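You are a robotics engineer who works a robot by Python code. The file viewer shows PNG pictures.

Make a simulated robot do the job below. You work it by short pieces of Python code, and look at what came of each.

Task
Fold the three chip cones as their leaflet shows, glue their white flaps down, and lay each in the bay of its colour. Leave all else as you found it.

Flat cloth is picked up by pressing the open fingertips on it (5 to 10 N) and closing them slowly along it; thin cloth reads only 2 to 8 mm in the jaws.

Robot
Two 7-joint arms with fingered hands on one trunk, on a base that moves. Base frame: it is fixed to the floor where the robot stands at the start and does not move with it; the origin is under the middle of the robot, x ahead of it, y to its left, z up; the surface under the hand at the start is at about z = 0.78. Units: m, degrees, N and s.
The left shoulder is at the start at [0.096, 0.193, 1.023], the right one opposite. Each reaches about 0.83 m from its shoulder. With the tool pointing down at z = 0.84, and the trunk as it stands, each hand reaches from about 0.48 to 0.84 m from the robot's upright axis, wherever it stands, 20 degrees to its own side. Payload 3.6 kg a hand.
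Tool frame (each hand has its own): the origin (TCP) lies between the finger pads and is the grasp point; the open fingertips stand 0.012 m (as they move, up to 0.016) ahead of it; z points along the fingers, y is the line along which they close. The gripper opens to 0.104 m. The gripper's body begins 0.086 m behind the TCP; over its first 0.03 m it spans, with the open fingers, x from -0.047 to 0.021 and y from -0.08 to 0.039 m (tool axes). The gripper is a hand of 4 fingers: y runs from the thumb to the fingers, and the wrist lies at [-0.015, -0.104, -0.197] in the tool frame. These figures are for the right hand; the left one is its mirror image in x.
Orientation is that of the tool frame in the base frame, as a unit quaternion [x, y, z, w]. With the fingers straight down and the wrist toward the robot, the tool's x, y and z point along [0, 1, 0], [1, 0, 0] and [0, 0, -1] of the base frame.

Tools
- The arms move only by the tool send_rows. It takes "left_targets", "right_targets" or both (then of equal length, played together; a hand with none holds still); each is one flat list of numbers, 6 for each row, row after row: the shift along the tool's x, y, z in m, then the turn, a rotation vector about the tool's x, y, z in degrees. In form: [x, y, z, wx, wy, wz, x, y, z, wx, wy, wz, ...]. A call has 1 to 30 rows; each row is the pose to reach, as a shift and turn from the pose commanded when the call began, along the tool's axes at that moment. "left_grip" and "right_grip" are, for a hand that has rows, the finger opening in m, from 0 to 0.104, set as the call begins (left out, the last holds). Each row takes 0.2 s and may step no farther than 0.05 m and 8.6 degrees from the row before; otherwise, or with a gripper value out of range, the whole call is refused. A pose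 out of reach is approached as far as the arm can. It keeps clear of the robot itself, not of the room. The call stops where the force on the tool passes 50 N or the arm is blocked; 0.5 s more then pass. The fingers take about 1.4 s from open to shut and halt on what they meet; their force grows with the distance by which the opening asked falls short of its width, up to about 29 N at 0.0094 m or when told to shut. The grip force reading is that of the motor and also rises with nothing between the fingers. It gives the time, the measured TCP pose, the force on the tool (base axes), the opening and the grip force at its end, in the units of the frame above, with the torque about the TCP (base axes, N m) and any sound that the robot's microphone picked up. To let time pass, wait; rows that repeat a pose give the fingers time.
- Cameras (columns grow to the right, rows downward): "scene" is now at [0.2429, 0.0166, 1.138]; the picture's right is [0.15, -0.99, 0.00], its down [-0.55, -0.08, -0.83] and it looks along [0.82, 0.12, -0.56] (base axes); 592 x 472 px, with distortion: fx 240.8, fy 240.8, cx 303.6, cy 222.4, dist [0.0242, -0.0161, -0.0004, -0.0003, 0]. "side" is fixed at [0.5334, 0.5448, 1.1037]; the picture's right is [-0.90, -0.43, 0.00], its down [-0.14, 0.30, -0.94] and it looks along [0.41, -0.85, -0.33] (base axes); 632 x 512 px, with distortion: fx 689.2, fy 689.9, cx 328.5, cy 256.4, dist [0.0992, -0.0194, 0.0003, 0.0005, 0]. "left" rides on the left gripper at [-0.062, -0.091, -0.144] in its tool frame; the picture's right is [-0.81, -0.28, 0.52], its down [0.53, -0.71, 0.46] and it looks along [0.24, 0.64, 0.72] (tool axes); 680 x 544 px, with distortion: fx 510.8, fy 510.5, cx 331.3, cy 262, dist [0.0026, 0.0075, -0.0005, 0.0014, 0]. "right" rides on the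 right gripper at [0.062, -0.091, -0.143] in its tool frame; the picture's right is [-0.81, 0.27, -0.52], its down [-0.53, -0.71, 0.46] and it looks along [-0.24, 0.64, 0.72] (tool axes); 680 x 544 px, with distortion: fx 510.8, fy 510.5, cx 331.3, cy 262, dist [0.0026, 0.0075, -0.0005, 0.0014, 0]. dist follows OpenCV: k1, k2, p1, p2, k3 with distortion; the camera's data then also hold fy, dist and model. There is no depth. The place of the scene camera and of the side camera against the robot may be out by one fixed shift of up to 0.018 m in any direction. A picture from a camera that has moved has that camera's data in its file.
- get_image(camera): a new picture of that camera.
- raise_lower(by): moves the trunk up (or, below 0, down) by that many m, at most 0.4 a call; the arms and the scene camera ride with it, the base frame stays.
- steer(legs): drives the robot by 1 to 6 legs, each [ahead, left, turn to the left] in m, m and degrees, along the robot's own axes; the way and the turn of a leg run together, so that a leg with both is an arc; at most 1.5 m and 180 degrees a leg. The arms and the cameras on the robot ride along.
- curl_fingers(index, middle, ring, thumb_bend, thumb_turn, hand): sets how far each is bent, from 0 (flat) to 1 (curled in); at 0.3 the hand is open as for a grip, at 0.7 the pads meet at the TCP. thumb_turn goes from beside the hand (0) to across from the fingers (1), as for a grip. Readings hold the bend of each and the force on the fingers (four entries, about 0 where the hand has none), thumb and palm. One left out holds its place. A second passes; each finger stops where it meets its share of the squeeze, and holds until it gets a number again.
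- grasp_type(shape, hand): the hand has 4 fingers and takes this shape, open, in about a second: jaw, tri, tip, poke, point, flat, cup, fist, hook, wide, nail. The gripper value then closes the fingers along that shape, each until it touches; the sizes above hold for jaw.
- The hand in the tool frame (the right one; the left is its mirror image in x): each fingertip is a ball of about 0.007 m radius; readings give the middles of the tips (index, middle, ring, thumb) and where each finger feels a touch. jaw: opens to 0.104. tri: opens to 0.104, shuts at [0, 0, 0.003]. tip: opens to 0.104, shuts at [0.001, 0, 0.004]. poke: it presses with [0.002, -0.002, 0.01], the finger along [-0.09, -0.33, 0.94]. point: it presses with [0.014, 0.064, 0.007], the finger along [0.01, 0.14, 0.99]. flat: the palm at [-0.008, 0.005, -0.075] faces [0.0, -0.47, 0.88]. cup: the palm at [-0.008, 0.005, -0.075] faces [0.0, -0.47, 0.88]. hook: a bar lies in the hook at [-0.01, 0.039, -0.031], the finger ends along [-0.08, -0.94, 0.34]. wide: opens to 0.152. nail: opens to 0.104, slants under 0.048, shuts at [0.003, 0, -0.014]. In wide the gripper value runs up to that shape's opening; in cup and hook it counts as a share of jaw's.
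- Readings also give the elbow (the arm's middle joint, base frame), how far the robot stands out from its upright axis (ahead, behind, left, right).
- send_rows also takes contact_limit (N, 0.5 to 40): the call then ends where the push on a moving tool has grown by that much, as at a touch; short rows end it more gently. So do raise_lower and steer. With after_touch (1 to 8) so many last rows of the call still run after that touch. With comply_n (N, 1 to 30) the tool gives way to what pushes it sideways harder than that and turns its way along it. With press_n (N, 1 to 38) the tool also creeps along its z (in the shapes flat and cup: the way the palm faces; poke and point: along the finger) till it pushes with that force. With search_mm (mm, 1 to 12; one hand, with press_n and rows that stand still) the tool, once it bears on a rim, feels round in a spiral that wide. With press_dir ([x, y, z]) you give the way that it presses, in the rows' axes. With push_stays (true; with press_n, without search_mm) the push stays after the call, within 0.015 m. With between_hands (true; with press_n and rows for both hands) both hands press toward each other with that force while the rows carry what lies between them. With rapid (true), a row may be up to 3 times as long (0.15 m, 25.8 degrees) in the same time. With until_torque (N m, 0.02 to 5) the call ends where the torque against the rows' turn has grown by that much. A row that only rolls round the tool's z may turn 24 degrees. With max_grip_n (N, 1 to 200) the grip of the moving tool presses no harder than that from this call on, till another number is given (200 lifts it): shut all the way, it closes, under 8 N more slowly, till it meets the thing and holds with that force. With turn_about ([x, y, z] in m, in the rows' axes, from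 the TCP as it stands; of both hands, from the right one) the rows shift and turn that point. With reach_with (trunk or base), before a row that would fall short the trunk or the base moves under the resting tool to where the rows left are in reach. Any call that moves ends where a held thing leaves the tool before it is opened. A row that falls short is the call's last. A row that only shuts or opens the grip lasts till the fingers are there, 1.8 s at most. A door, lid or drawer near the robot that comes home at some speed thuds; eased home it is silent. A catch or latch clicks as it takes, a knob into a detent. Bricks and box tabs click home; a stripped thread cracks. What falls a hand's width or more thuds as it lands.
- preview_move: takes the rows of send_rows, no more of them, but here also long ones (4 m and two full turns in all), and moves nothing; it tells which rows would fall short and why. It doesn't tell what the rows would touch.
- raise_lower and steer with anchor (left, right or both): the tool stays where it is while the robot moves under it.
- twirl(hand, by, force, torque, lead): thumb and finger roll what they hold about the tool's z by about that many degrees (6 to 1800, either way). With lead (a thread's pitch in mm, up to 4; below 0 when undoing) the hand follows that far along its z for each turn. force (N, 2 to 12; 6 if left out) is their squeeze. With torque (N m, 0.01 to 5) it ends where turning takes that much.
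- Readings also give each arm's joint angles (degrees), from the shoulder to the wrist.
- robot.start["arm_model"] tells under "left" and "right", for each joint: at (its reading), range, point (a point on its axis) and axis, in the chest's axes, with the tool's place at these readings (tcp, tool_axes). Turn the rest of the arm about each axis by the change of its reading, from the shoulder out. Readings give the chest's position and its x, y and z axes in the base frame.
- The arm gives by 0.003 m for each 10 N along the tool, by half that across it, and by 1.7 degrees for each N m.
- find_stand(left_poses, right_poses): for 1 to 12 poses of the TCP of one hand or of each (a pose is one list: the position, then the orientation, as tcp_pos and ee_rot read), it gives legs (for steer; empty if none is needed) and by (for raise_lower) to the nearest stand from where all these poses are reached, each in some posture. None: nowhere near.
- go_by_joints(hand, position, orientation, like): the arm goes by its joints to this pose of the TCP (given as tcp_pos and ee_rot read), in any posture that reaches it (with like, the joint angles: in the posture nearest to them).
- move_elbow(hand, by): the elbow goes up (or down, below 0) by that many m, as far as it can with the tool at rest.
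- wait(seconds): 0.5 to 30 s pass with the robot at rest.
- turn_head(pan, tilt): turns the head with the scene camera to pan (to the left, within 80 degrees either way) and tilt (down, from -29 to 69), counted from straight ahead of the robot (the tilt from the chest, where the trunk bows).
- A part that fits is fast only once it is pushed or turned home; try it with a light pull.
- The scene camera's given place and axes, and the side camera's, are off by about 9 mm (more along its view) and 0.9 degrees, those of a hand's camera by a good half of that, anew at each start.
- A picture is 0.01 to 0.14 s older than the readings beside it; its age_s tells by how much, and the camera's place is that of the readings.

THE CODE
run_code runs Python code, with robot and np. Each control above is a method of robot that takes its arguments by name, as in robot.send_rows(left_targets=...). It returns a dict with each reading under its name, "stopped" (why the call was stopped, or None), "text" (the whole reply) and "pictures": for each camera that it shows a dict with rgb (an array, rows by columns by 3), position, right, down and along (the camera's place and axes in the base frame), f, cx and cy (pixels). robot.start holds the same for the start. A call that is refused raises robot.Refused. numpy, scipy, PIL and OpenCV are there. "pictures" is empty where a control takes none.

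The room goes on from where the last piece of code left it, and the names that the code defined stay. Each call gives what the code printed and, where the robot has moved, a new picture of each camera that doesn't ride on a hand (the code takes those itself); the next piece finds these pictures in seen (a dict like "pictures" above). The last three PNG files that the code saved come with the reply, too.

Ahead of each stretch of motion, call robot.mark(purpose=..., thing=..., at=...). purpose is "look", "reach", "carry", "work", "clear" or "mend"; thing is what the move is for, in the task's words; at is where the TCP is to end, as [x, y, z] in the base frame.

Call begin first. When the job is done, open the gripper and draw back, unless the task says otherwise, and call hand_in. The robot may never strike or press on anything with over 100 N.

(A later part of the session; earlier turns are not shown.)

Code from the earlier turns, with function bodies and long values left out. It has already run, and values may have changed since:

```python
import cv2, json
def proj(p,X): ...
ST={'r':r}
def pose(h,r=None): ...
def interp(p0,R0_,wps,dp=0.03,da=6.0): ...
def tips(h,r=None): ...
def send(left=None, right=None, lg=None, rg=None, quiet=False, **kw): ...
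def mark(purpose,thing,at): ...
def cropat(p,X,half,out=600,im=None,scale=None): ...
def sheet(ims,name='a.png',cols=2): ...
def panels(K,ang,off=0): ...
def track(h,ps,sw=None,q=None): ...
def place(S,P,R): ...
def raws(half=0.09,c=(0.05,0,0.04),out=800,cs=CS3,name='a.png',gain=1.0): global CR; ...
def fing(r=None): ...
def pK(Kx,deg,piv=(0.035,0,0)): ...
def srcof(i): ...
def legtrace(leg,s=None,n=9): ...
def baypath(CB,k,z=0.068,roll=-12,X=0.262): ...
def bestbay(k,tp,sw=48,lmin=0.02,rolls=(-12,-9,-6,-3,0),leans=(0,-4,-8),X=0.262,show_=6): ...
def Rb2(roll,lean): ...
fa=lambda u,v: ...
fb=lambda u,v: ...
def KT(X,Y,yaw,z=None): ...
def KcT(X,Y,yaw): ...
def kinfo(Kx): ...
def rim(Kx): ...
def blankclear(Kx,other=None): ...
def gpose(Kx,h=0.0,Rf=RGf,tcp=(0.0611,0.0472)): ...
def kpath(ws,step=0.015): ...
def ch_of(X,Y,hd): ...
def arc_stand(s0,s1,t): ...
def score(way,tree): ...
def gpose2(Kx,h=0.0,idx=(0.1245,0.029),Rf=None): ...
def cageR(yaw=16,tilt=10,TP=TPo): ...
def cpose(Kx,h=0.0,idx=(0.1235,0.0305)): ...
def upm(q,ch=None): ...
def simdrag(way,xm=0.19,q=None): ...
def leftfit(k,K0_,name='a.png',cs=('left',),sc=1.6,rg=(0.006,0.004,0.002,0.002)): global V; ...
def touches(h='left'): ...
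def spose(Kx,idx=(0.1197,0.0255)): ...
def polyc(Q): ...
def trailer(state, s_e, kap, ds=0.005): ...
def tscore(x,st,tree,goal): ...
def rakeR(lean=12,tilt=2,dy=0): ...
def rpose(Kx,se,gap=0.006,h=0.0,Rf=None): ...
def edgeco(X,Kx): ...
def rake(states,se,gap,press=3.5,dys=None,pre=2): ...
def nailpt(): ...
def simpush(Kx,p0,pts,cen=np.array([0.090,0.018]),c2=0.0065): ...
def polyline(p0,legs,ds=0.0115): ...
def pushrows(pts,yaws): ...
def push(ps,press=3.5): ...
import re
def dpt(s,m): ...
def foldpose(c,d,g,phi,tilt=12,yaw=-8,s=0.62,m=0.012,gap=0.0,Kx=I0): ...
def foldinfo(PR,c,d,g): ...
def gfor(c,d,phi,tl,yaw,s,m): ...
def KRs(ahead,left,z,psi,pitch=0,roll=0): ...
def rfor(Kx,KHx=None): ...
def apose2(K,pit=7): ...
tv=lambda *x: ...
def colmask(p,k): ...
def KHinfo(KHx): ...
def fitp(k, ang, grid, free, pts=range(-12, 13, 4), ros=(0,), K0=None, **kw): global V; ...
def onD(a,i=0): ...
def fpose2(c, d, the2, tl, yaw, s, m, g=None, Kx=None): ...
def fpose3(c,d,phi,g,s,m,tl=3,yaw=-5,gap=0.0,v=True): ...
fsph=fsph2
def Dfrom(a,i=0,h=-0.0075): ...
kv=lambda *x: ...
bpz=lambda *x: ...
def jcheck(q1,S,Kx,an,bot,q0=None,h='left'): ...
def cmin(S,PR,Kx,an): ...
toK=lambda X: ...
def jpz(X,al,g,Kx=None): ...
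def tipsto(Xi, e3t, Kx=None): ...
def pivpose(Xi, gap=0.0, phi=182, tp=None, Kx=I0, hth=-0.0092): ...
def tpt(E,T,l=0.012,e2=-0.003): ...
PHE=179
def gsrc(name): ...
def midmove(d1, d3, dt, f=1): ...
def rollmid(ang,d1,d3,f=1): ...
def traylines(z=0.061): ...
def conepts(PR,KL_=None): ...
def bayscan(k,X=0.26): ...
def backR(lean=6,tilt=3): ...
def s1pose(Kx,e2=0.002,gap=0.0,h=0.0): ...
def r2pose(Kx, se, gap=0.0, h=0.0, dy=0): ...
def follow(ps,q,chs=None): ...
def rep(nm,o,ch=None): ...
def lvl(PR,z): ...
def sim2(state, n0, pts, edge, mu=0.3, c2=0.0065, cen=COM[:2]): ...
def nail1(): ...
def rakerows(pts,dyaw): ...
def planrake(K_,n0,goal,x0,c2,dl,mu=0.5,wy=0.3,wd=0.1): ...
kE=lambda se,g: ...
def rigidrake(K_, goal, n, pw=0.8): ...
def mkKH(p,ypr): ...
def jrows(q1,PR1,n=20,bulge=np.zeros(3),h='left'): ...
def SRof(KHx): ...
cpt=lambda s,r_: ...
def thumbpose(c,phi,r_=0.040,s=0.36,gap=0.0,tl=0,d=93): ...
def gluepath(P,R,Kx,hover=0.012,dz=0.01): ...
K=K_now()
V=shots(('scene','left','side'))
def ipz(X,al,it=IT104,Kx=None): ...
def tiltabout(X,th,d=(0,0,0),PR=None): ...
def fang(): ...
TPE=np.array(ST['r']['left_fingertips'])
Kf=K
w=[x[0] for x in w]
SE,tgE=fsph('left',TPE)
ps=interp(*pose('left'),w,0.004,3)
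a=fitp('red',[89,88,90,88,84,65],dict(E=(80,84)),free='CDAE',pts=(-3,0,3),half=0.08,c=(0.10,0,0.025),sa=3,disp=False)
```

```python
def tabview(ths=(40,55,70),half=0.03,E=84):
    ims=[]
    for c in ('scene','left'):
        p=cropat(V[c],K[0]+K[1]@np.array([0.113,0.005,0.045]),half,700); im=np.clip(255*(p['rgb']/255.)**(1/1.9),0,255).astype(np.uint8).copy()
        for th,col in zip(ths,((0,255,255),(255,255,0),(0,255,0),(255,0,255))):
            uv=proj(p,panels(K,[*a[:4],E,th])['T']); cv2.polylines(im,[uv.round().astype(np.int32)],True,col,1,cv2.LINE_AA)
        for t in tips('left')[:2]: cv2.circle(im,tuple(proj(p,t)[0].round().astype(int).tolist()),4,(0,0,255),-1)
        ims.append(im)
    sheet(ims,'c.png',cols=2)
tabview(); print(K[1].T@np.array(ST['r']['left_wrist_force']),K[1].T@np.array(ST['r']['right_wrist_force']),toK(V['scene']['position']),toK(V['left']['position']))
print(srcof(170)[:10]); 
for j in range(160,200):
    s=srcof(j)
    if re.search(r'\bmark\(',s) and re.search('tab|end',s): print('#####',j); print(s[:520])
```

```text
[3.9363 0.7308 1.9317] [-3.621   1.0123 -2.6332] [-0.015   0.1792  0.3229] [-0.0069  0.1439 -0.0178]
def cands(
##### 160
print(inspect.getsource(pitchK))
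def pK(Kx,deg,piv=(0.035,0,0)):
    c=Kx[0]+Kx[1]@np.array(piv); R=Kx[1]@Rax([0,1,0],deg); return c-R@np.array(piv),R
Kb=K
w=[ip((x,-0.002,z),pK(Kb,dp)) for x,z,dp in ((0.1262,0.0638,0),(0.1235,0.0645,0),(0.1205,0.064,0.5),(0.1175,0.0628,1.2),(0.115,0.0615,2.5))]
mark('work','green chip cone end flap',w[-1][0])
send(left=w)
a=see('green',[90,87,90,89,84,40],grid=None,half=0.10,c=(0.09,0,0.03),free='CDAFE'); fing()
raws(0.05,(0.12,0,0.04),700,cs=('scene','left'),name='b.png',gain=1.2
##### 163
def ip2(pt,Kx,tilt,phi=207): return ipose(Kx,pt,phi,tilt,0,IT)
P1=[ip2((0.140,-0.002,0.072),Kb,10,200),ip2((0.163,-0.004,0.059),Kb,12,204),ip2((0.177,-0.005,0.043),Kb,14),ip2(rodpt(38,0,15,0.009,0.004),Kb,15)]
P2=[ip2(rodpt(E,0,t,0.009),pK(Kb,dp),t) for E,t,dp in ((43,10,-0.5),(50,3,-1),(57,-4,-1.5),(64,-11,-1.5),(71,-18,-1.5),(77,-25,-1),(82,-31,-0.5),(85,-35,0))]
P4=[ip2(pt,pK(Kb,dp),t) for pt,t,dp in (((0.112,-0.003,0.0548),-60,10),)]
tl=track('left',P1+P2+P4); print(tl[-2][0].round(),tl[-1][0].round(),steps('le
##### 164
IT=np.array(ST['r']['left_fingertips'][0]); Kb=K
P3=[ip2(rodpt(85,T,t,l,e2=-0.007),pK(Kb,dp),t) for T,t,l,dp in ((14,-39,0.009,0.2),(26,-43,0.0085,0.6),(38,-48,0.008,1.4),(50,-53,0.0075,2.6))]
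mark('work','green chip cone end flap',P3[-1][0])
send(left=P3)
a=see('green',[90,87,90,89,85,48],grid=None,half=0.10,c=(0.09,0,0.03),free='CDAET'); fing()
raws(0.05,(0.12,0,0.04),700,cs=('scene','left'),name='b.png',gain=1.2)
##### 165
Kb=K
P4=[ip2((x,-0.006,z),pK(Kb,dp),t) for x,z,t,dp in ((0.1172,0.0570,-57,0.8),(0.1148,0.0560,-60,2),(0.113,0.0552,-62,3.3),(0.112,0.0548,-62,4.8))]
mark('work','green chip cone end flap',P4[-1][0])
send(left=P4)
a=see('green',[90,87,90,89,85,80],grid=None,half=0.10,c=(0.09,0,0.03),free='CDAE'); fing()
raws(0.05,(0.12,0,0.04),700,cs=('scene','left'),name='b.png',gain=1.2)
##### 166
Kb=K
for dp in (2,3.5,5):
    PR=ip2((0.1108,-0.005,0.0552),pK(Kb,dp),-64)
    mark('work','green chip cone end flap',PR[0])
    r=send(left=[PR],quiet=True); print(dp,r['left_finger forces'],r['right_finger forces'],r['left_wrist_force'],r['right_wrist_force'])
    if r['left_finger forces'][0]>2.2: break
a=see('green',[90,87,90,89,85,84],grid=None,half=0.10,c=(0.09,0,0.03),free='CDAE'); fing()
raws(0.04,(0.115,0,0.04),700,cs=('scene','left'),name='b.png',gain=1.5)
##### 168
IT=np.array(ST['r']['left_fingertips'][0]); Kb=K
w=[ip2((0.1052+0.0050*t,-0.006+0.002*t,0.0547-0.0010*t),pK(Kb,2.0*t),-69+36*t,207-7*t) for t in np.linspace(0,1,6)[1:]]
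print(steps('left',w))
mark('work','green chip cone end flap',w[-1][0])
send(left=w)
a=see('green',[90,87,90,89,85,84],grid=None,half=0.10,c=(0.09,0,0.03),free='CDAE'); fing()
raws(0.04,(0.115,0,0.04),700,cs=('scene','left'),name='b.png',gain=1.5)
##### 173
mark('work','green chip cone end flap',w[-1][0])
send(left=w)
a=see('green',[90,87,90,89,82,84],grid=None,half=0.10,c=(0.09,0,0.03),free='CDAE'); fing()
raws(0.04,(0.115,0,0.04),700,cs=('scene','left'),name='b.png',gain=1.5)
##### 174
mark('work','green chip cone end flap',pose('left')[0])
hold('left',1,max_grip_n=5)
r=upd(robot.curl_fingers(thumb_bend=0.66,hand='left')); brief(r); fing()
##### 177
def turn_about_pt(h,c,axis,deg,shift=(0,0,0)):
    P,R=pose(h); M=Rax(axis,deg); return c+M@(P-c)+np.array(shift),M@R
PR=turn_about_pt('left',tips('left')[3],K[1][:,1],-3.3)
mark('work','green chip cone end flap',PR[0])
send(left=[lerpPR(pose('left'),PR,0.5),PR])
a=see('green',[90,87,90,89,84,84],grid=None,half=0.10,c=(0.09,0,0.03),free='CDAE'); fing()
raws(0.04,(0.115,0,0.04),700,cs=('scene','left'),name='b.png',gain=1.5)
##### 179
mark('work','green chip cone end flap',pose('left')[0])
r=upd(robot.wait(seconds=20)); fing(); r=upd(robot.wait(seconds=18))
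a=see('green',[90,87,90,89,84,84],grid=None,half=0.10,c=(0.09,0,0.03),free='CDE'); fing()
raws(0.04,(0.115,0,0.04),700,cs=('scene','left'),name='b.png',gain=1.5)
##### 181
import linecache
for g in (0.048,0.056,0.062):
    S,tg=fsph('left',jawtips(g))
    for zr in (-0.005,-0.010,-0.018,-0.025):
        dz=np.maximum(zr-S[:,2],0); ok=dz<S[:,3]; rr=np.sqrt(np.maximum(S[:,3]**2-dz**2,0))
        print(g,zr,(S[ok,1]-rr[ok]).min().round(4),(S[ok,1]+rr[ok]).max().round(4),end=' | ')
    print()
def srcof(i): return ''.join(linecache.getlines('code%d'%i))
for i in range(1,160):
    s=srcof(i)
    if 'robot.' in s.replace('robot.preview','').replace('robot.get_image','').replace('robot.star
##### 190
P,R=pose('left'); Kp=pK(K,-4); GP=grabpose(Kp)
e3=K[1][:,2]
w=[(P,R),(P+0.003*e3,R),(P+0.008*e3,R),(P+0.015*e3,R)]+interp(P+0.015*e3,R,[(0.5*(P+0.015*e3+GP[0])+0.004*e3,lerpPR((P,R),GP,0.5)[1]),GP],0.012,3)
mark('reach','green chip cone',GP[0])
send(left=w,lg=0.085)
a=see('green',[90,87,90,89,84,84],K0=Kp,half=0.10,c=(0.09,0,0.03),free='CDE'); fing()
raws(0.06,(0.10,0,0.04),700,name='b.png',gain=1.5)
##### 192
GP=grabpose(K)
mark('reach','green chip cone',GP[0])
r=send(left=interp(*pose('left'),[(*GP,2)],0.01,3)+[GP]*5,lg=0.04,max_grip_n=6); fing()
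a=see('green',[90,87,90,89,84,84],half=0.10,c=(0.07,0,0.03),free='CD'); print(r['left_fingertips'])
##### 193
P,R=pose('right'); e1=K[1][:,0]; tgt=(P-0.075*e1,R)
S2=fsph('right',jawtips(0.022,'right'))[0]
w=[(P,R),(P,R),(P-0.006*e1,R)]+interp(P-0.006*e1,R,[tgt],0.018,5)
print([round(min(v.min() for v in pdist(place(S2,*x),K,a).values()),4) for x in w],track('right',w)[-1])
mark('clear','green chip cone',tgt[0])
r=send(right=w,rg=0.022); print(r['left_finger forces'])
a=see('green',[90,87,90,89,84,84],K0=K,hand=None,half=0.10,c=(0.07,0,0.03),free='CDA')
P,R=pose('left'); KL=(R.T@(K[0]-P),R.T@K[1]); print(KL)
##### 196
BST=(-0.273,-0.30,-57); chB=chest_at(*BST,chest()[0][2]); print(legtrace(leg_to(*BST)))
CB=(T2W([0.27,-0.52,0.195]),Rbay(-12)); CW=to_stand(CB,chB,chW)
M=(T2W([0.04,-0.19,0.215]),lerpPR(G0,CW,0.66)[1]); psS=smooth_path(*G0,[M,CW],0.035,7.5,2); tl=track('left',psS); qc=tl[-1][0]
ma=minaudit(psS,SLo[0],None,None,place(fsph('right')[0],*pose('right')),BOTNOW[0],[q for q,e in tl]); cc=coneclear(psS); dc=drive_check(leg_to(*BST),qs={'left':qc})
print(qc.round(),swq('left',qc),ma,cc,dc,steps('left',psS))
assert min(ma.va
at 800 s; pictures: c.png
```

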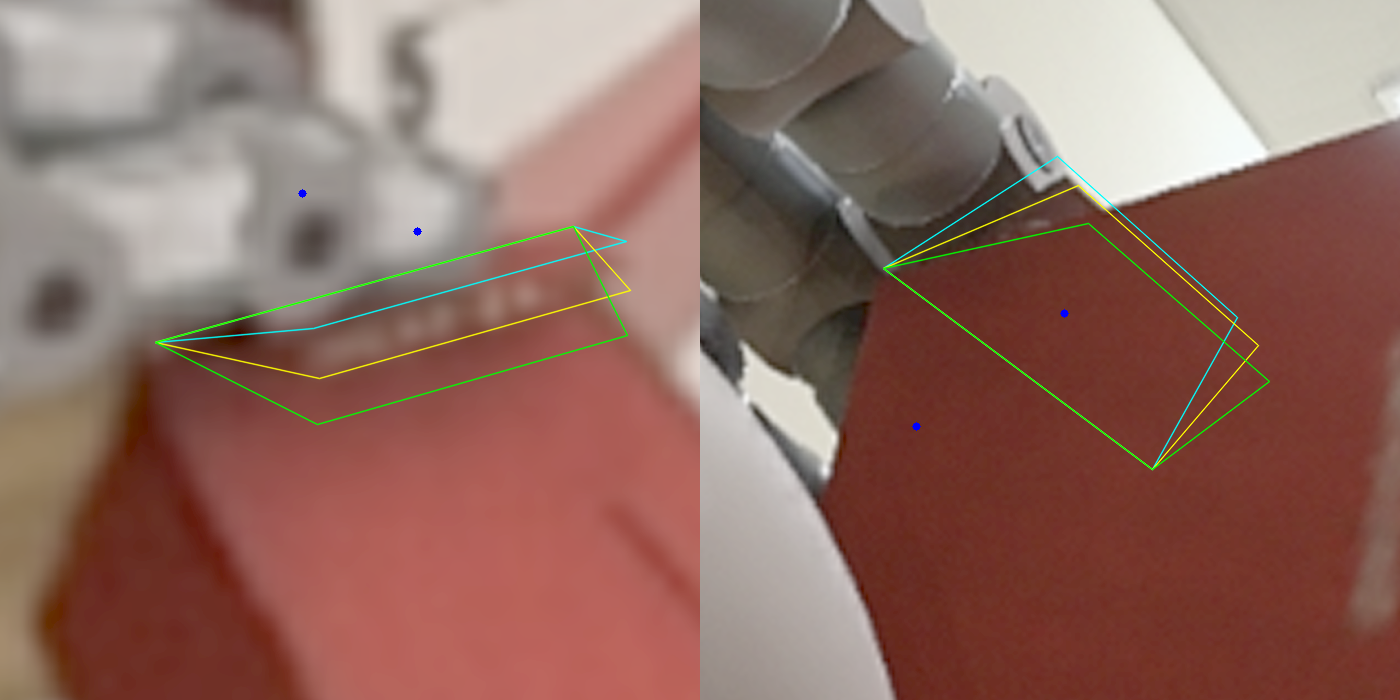

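```python
ps=[rollmid(-22*t,-0.0052*t,0.0003*t,f=0) for t in np.linspace(0,1,7)[1:]]
tp=np.array(ST['r']['left_fingertips']); print(toK(ps[-1][0]+tp@ps[-1][1].T),track('left',ps)[-1])
mark('work','white end tab of the red chip cone',ps[-1][0])
r=send(left=ps)
a=fitp('red',[89,88,90,88,84,65],dict(E=(84,)),free='CDAE',pts=(-4,-2,0,2,4),half=0.08,c=(0.10,0,0.025),sa=3,disp=False); fing()
tabview((55,70,84)); print(K[1].T@np.array(ST['r']['left_wrist_force']))
raws(0.04,(0.115,0,0.035),700,cs=('scene','left'),name='b.png',gain=1.7)
```

```text
[[ 0.1136 -0.002   0.0522]
 [ 0.1298 -0.0015  0.0458]
 [ 0.1455  0.0023  0.0414]
 [ 0.1023 -0.0014 -0.0205]] (array([ 73.6124,  38.0412, -64.6943,  96.4634,  32.839 ,  42.6196,  13.1793]), np.float64(8.49840536622822e-07))
t 802.1 stopped: None
  left p [0.5484, -0.0689, 1.0102] q [0.671, -0.224, -0.099, 0.7] F [4.1, -3.2, 6.2] open 0.0563 gf 0.1 ff [6.6, 0.1, 0.0, 0.1, 0.0, 0.1] J [73.3, 37.7, -64.2, 96.3, 32.4, 42.4, 13.6] elb [0.7296, 0.3741, 0.9408]
  > left joints allow a turn about the tool's z of: [160.0, -50.0]
coarse [(3725, 0, 0, [89.0, 88.0, 90.0, 88.0, 84.0, 65.0]), (3808, -2, 0, [89.0, 88.0, 90.0, 88.0, 84.0, 65.0])]
fit [41, 29, 33] inl 0.96 ang {'C': 89.0, 'D': 87.6, 'A': 90.4, 'F': 88.0, 'E': 83.6, 'T': 65.0} sd [0.7 0.6 0.4 0.8 1.  0.8 1.3]
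in hand (array([ 0.0343,  0.0073, -0.0047]), array([-6.7,  5.7,  0.1]))
  left bend [0.48, 0.49, 0.49, 0.49, 1.0] ff [6.6, 0.1, 0.0, 0.1, 0.0, 0.1] tips in K [[0.114, -0.0002, 0.0509], [0.1308, -0.0007, 0.0465], [0.1463, 0.0035, 0.0417], [0.1021, -0.0023, -0.0192]] touch [[-0.0071, 0.0317, 0.0038], None, None, None]
  right bend [0.67, 0.68, 0.34, 0.75, 1.0] ff [9.1, 7.2, 0.1, 0.0, 19.9, 0.0] tips in K [[0.0372, 0.0158, 0.0051], [0.0398, -0.0027, 0.0049], [0.0334, -0.0197, 0.05], [0.0356, 0.0071, -0.0066]] touch [[0.008, 0.005, 0.0053], [-0.0104, 0.0034, 0.0043], None, [0.0, 0.0029, 0.0019]]
[ 7.3021 -0.77    3.4025]
at 802 s; pictures: scene, side, c.png, b.png
```

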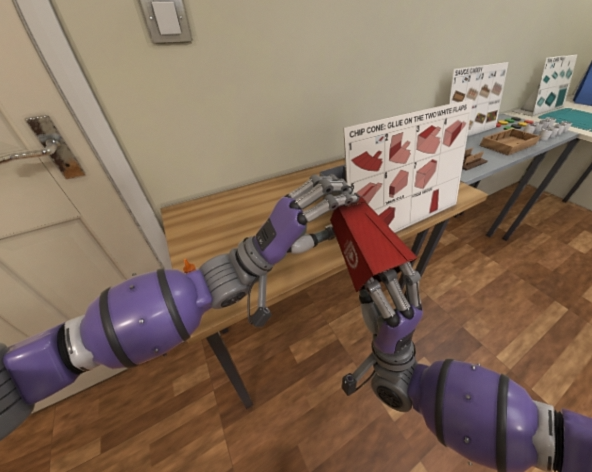

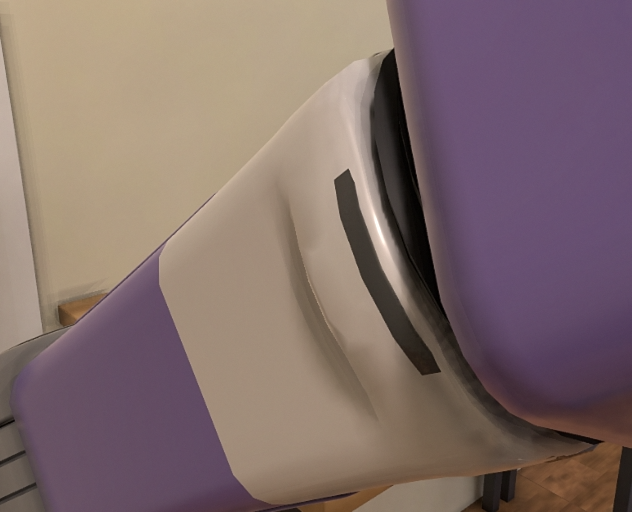

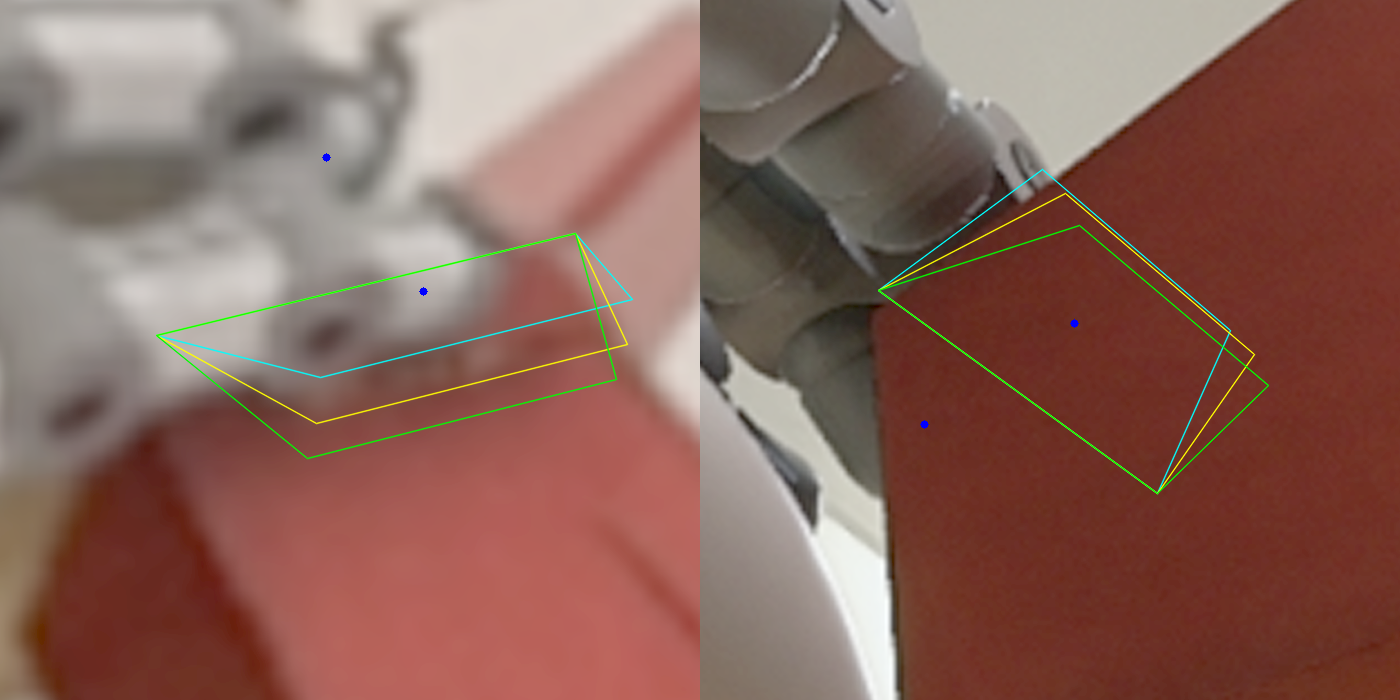

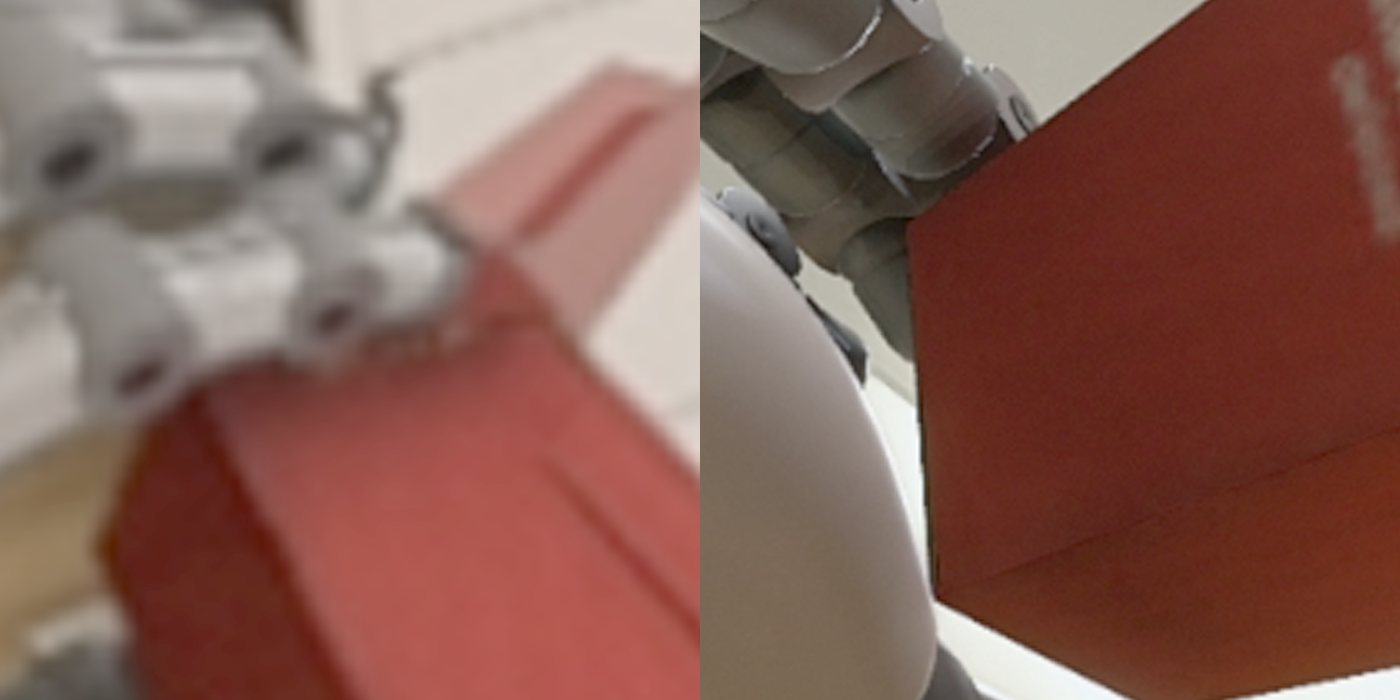

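```python
P,R=pose('left'); ps=[(P+kv(0.0003,0,0.002),R),(P+kv(0,0,0.004),R)]
mark('work','white end tab of the red chip cone',ps[-1][0])
r=send(left=ps)
a=fitp('red',[89,88,90,88,84,60],dict(E=(84,)),free='CDAE',pts=(-4,-2,0,2,4),half=0.08,c=(0.10,0,0.025),sa=3,disp=False); fing()
tabview((55,70,84)); print(K[1].T@np.array(ST['r']['left_wrist_force']))
raws(0.04,(0.115,0,0.035),700,cs=('scene','left'),name='b.png',gain=1.7)
```

```text
t 803.0 stopped: None
  left p [0.5473, -0.0687, 1.013] q [0.672, -0.224, -0.1, 0.699] F [3.1, -3.2, 5.0] open 0.0554 gf 0.0 ff [5.8, 0.0, 0.0, 0.1, 0.0, 0.0] J [73.2, 37.9, -64.0, 97.2, 32.6, 41.5, 13.4] elb [0.7258, 0.3736, 0.9414]
  > left joints allow a turn about the tool's z of: [160.0, -50.0]
coarse [(3677, -2, 0, [89.0, 88.0, 90.0, 88.0, 84.0, 60.0]), (3767, 0, 0, [89.0, 88.0, 90.0, 88.0, 84.0, 60.0])]
fit [44, 28, 30] inl 0.93 ang {'C': 88.8, 'D': 87.5, 'A': 90.4, 'F': 88.0, 'E': 91.4, 'T': 60.0} sd [0.6 0.5 0.5 0.7 1.1 0.8 1.4]
in hand (array([ 0.0331,  0.0073, -0.0042]), array([-6.5,  3.7,  0.4]))
  left bend [0.49, 0.49, 0.49, 0.49, 1.0] ff [5.8, 0.0, 0.0, 0.1, 0.0, 0.0] tips in K [[0.1157, -0.002, 0.0501], [0.1316, -0.0015, 0.0462], [0.147, 0.0025, 0.0409], [0.1003, -0.0031, -0.0183]] touch [[-0.007, 0.0301, 0.0037], None, None, None]
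  right bend [0.67, 0.68, 0.34, 0.75, 1.0] ff [9.2, 7.5, 0.0, 0.0, 19.7, 0.1] tips in K [[0.0363, 0.0157, 0.0055], [0.0388, -0.0027, 0.0053], [0.0339, -0.0196, 0.0506], [0.0342, 0.007, -0.0061]] touch [[0.008, 0.005, 0.0053], [-0.0116, 0.0048, 0.0054], None, [0.0001, 0.0028, 0.0019]]
[ 6.0755 -1.2979  2.5008]
at 803 s; pictures: scene, side, c.png, b.png
```

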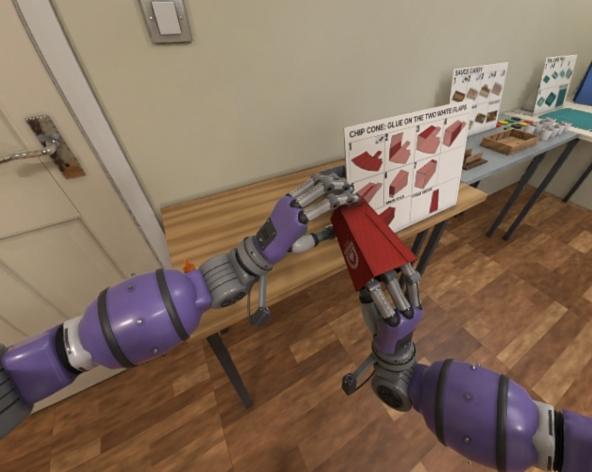

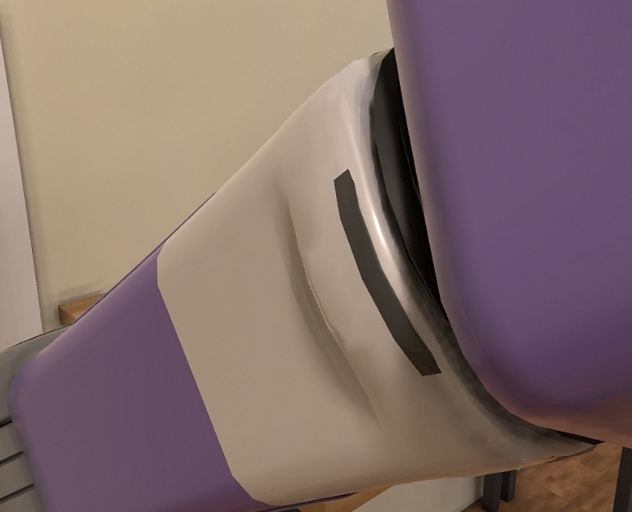

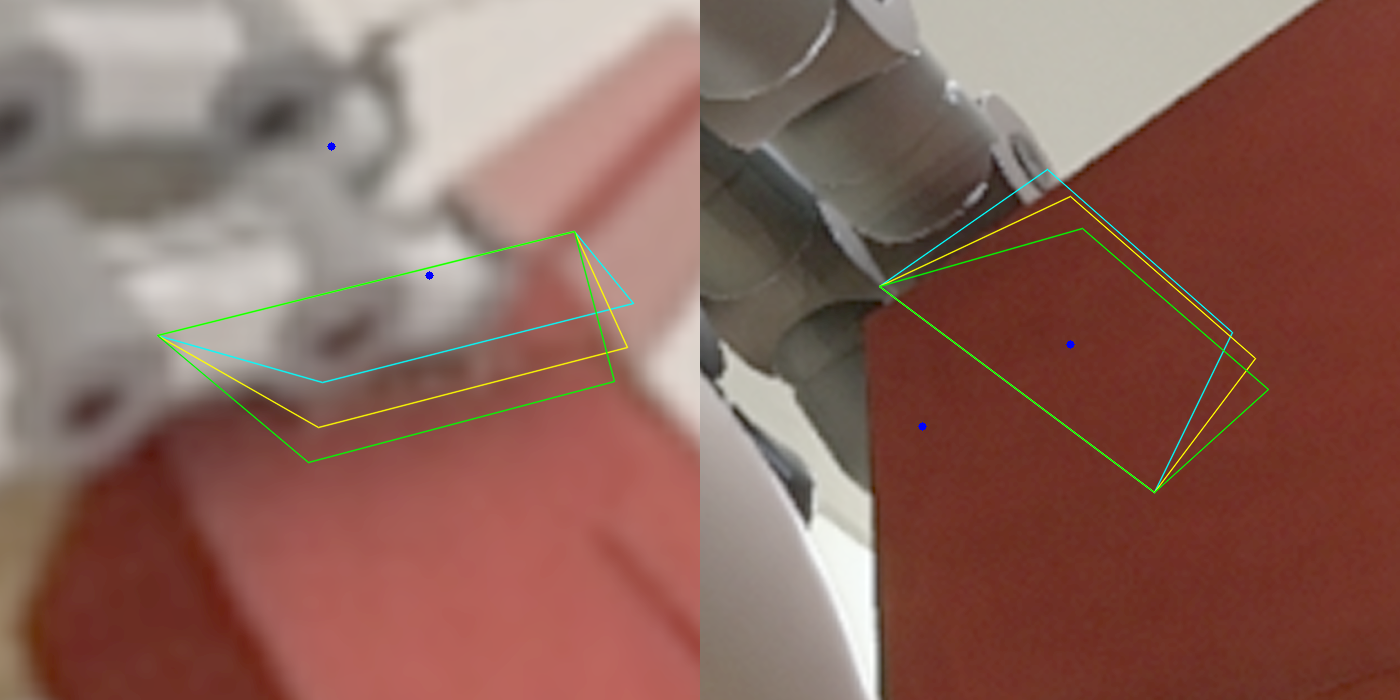

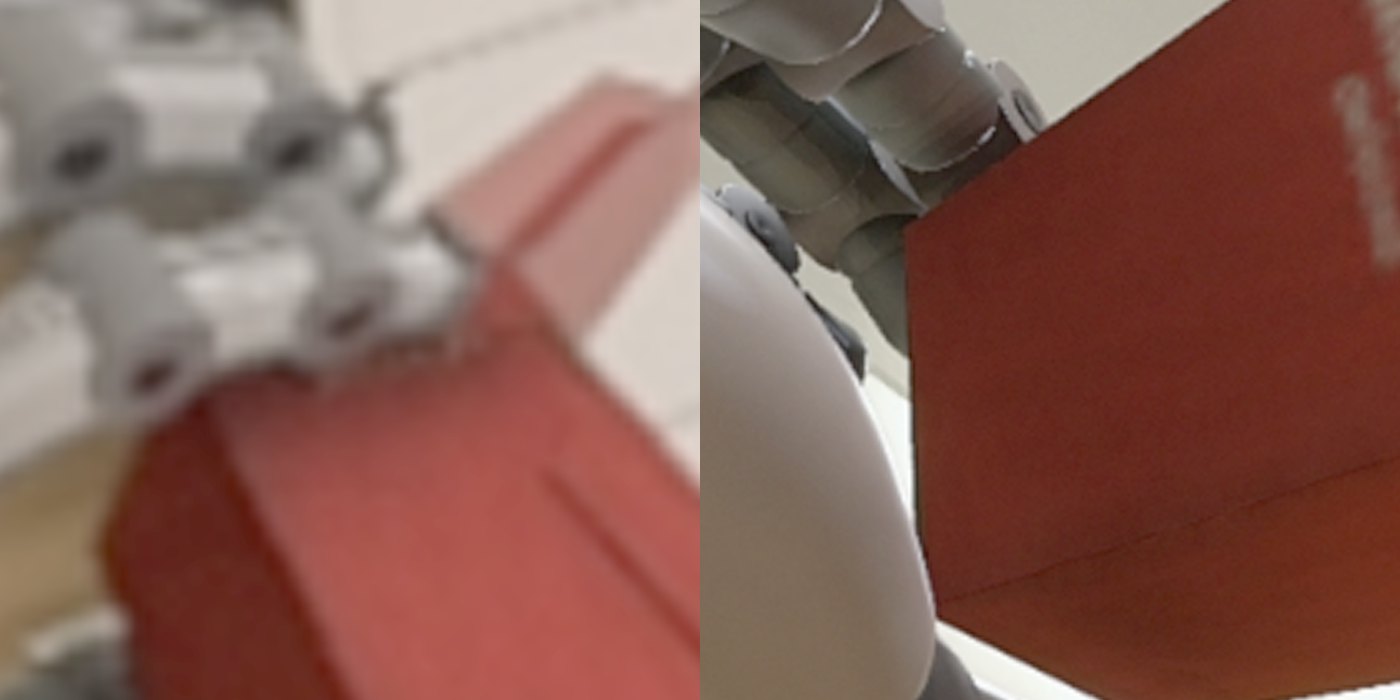

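```python
P,R=pose('left'); ps=[(P+kv(0.002,0,0.0025),R),(P+kv(0.002,0,0.0055),R)]
mark('mend','white end tab of the red chip cone',ps[-1][0])
r=send(left=ps)
a=fitp('red',[89,88,90,88,84,55],dict(E=(84,)),free='CDA',pts=(-4,-2,0,2,4),half=0.08,c=(0.10,0,0.025),sa=3,disp=False); fing()
tabview((40,55,70)); print(K[1].T@np.array(ST['r']['left_wrist_force']))
raws(0.04,(0.115,0,0.035),700,cs=('scene','left'),name='b.png',gain=1.7)
```

```text
t 804.0 stopped: None
  left p [0.5451, -0.0673, 1.0177] q [0.672, -0.227, -0.097, 0.699] F [0.6, -0.1, -2.0] open 0.0559 gf 0.1 ff [0.0, 0.3, 0.0, 0.0, 0.8, 0.0] J [73.4, 38.2, -63.7, 98.3, 32.6, 40.7, 13.2] elb [0.7319, 0.3743, 0.9447]
  > left joints allow a turn about the tool's z of: [160.0, -70.0]
coarse [(3932, 4, 0, [89.0, 88.0, 90.0, 88.0, 84.0, 55.0]), (4077, 2, 0, [89.0, 88.0, 90.0, 88.0, 84.0, 55.0])]
fit [38, 15, 27] inl 0.92 ang {'C': 87.5, 'D': 87.2, 'A': 90.2, 'F': 88.0, 'E': 84.0, 'T': 55.0} sd [0.8 0.6 0.6 1.  1.  0.8]
in hand (array([ 0.0352,  0.0072, -0.0056]), array([-6.4, 11.9,  0.4]))
  left bend [0.49, 0.48, 0.49, 0.49, 1.0] ff [0.0, 0.3, 0.0, 0.0, 0.8, 0.0] tips in K [[0.1064, -0.0012, 0.0644], [0.1224, -0.0012, 0.0632], [0.139, 0.0025, 0.0593], [0.1024, -0.0019, -0.0071]] touch [None, None, None, [-0.0007, -0.0299, 0.0029]]
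  right bend [0.67, 0.67, 0.34, 0.75, 1.0] ff [9.3, 7.3, 0.0, 0.0, 15.9, 0.0] tips in K [[0.0371, 0.0156, 0.0045], [0.0396, -0.0028, 0.0046], [0.0283, -0.0197, 0.0488], [0.0363, 0.0074, -0.0071]] touch [[0.0078, 0.0051, 0.0034], [-0.0105, 0.0055, 0.0043], None, [0.0, 0.0047, 0.0016]]
[-0.1245  0.1252 -2.083 ]
at 804 s; pictures: scene, side, c.png, b.png
```

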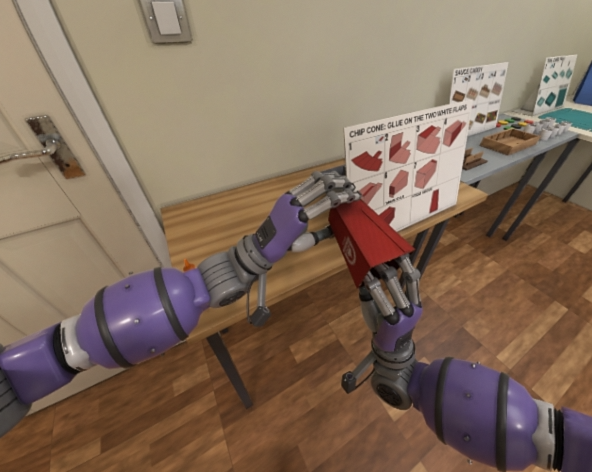

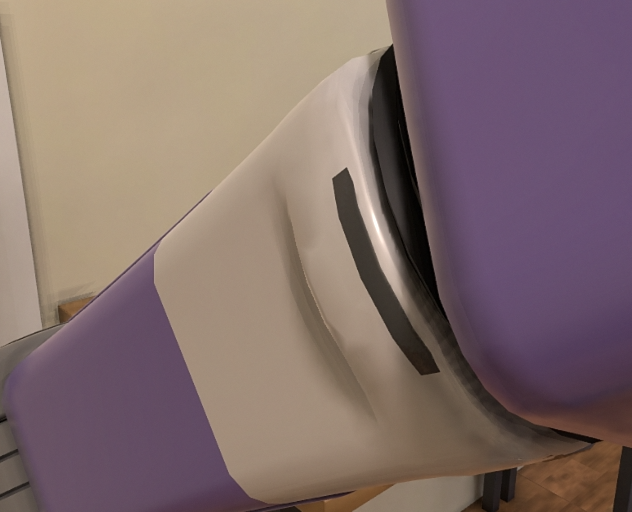

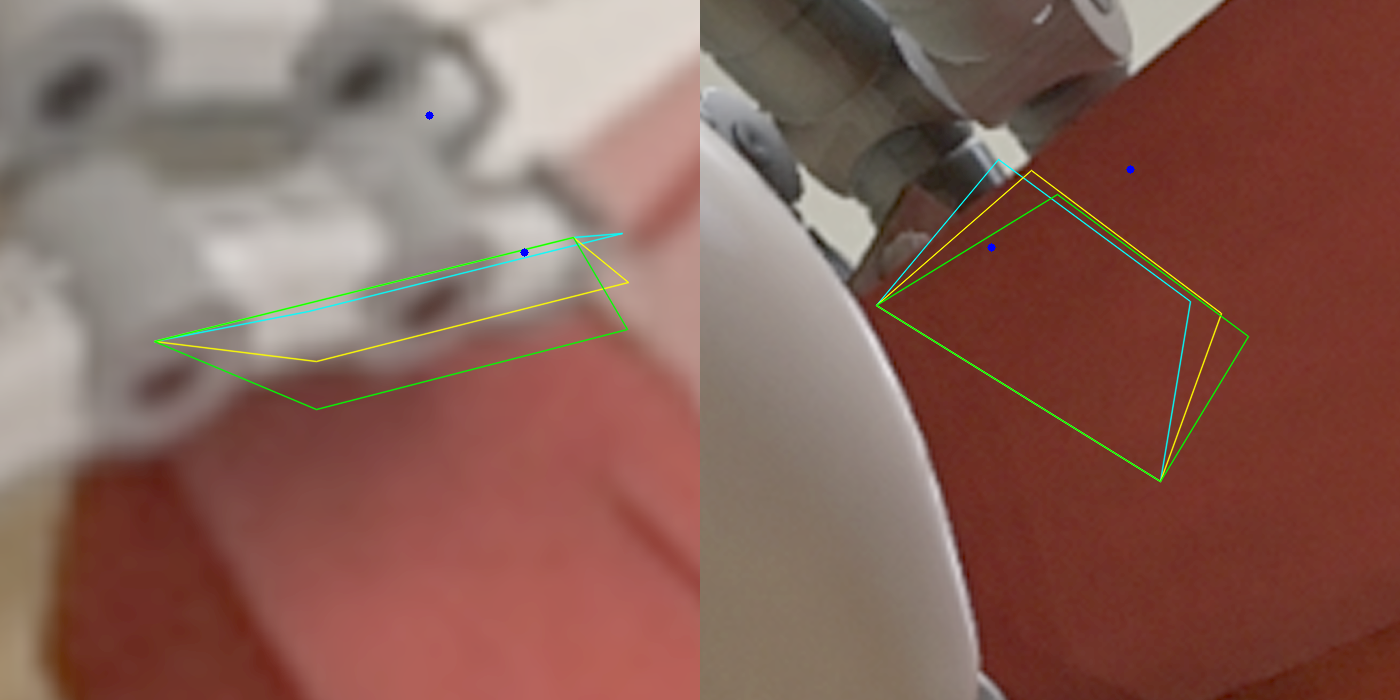

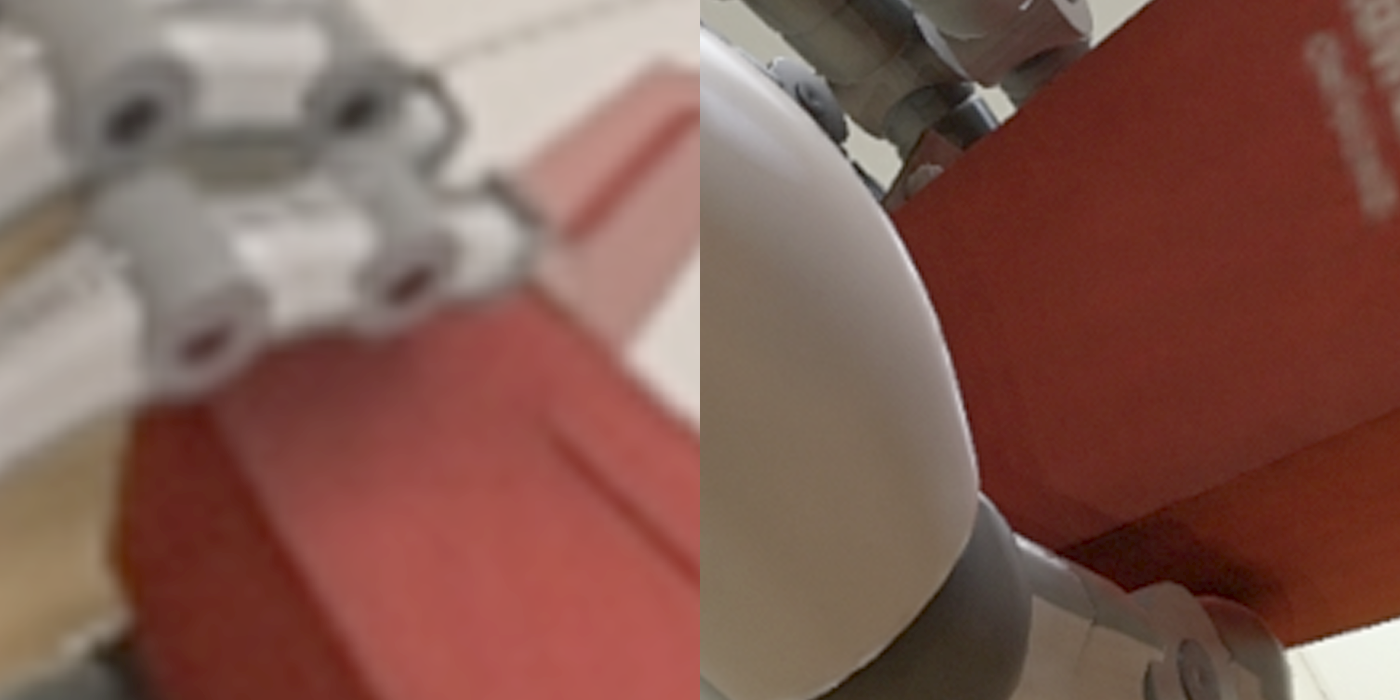

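```python
def tabview2(ETs,half=0.035,cs=('left','right')):
    ims=[]
    for c in cs:
        p=cropat(V[c],K[0]+K[1]@np.array([0.12,0.005,0.035]),half,800); im=np.clip(255*(p['rgb']/255.)**(1/2.0),0,255).astype(np.uint8).copy()
        for (E,th),col in zip(ETs,((0,255,255),(255,255,0),(0,255,0),(255,0,255))):
            Q=panels(K,[*a[:4],E,th])
            for k in 'ET': cv2.polylines(im,[proj(p,Q[k]).round().astype(np.int32)],True,col,1,cv2.LINE_AA)
        cv2.polylines(im,[proj(p,Q['C']).round().astype(np.int32)],True,(255,255,255),1,cv2.LINE_AA)
        for t in tips('left')[:3]: cv2.circle(im,tuple(proj(p,t)[0].round().astype(int).tolist()),4,(0,0,255),-1)
        ims.append(im)
    sheet(ims,'c.png',cols=2)
tabview2([(82,20),(77,35)],half=0.04); raws(0.04,(0.12,0.005,0.035),800,cs=('left','right'),name='b.png',gain=2.0)
```

```text
at 804 s; pictures: c.png, b.png
```

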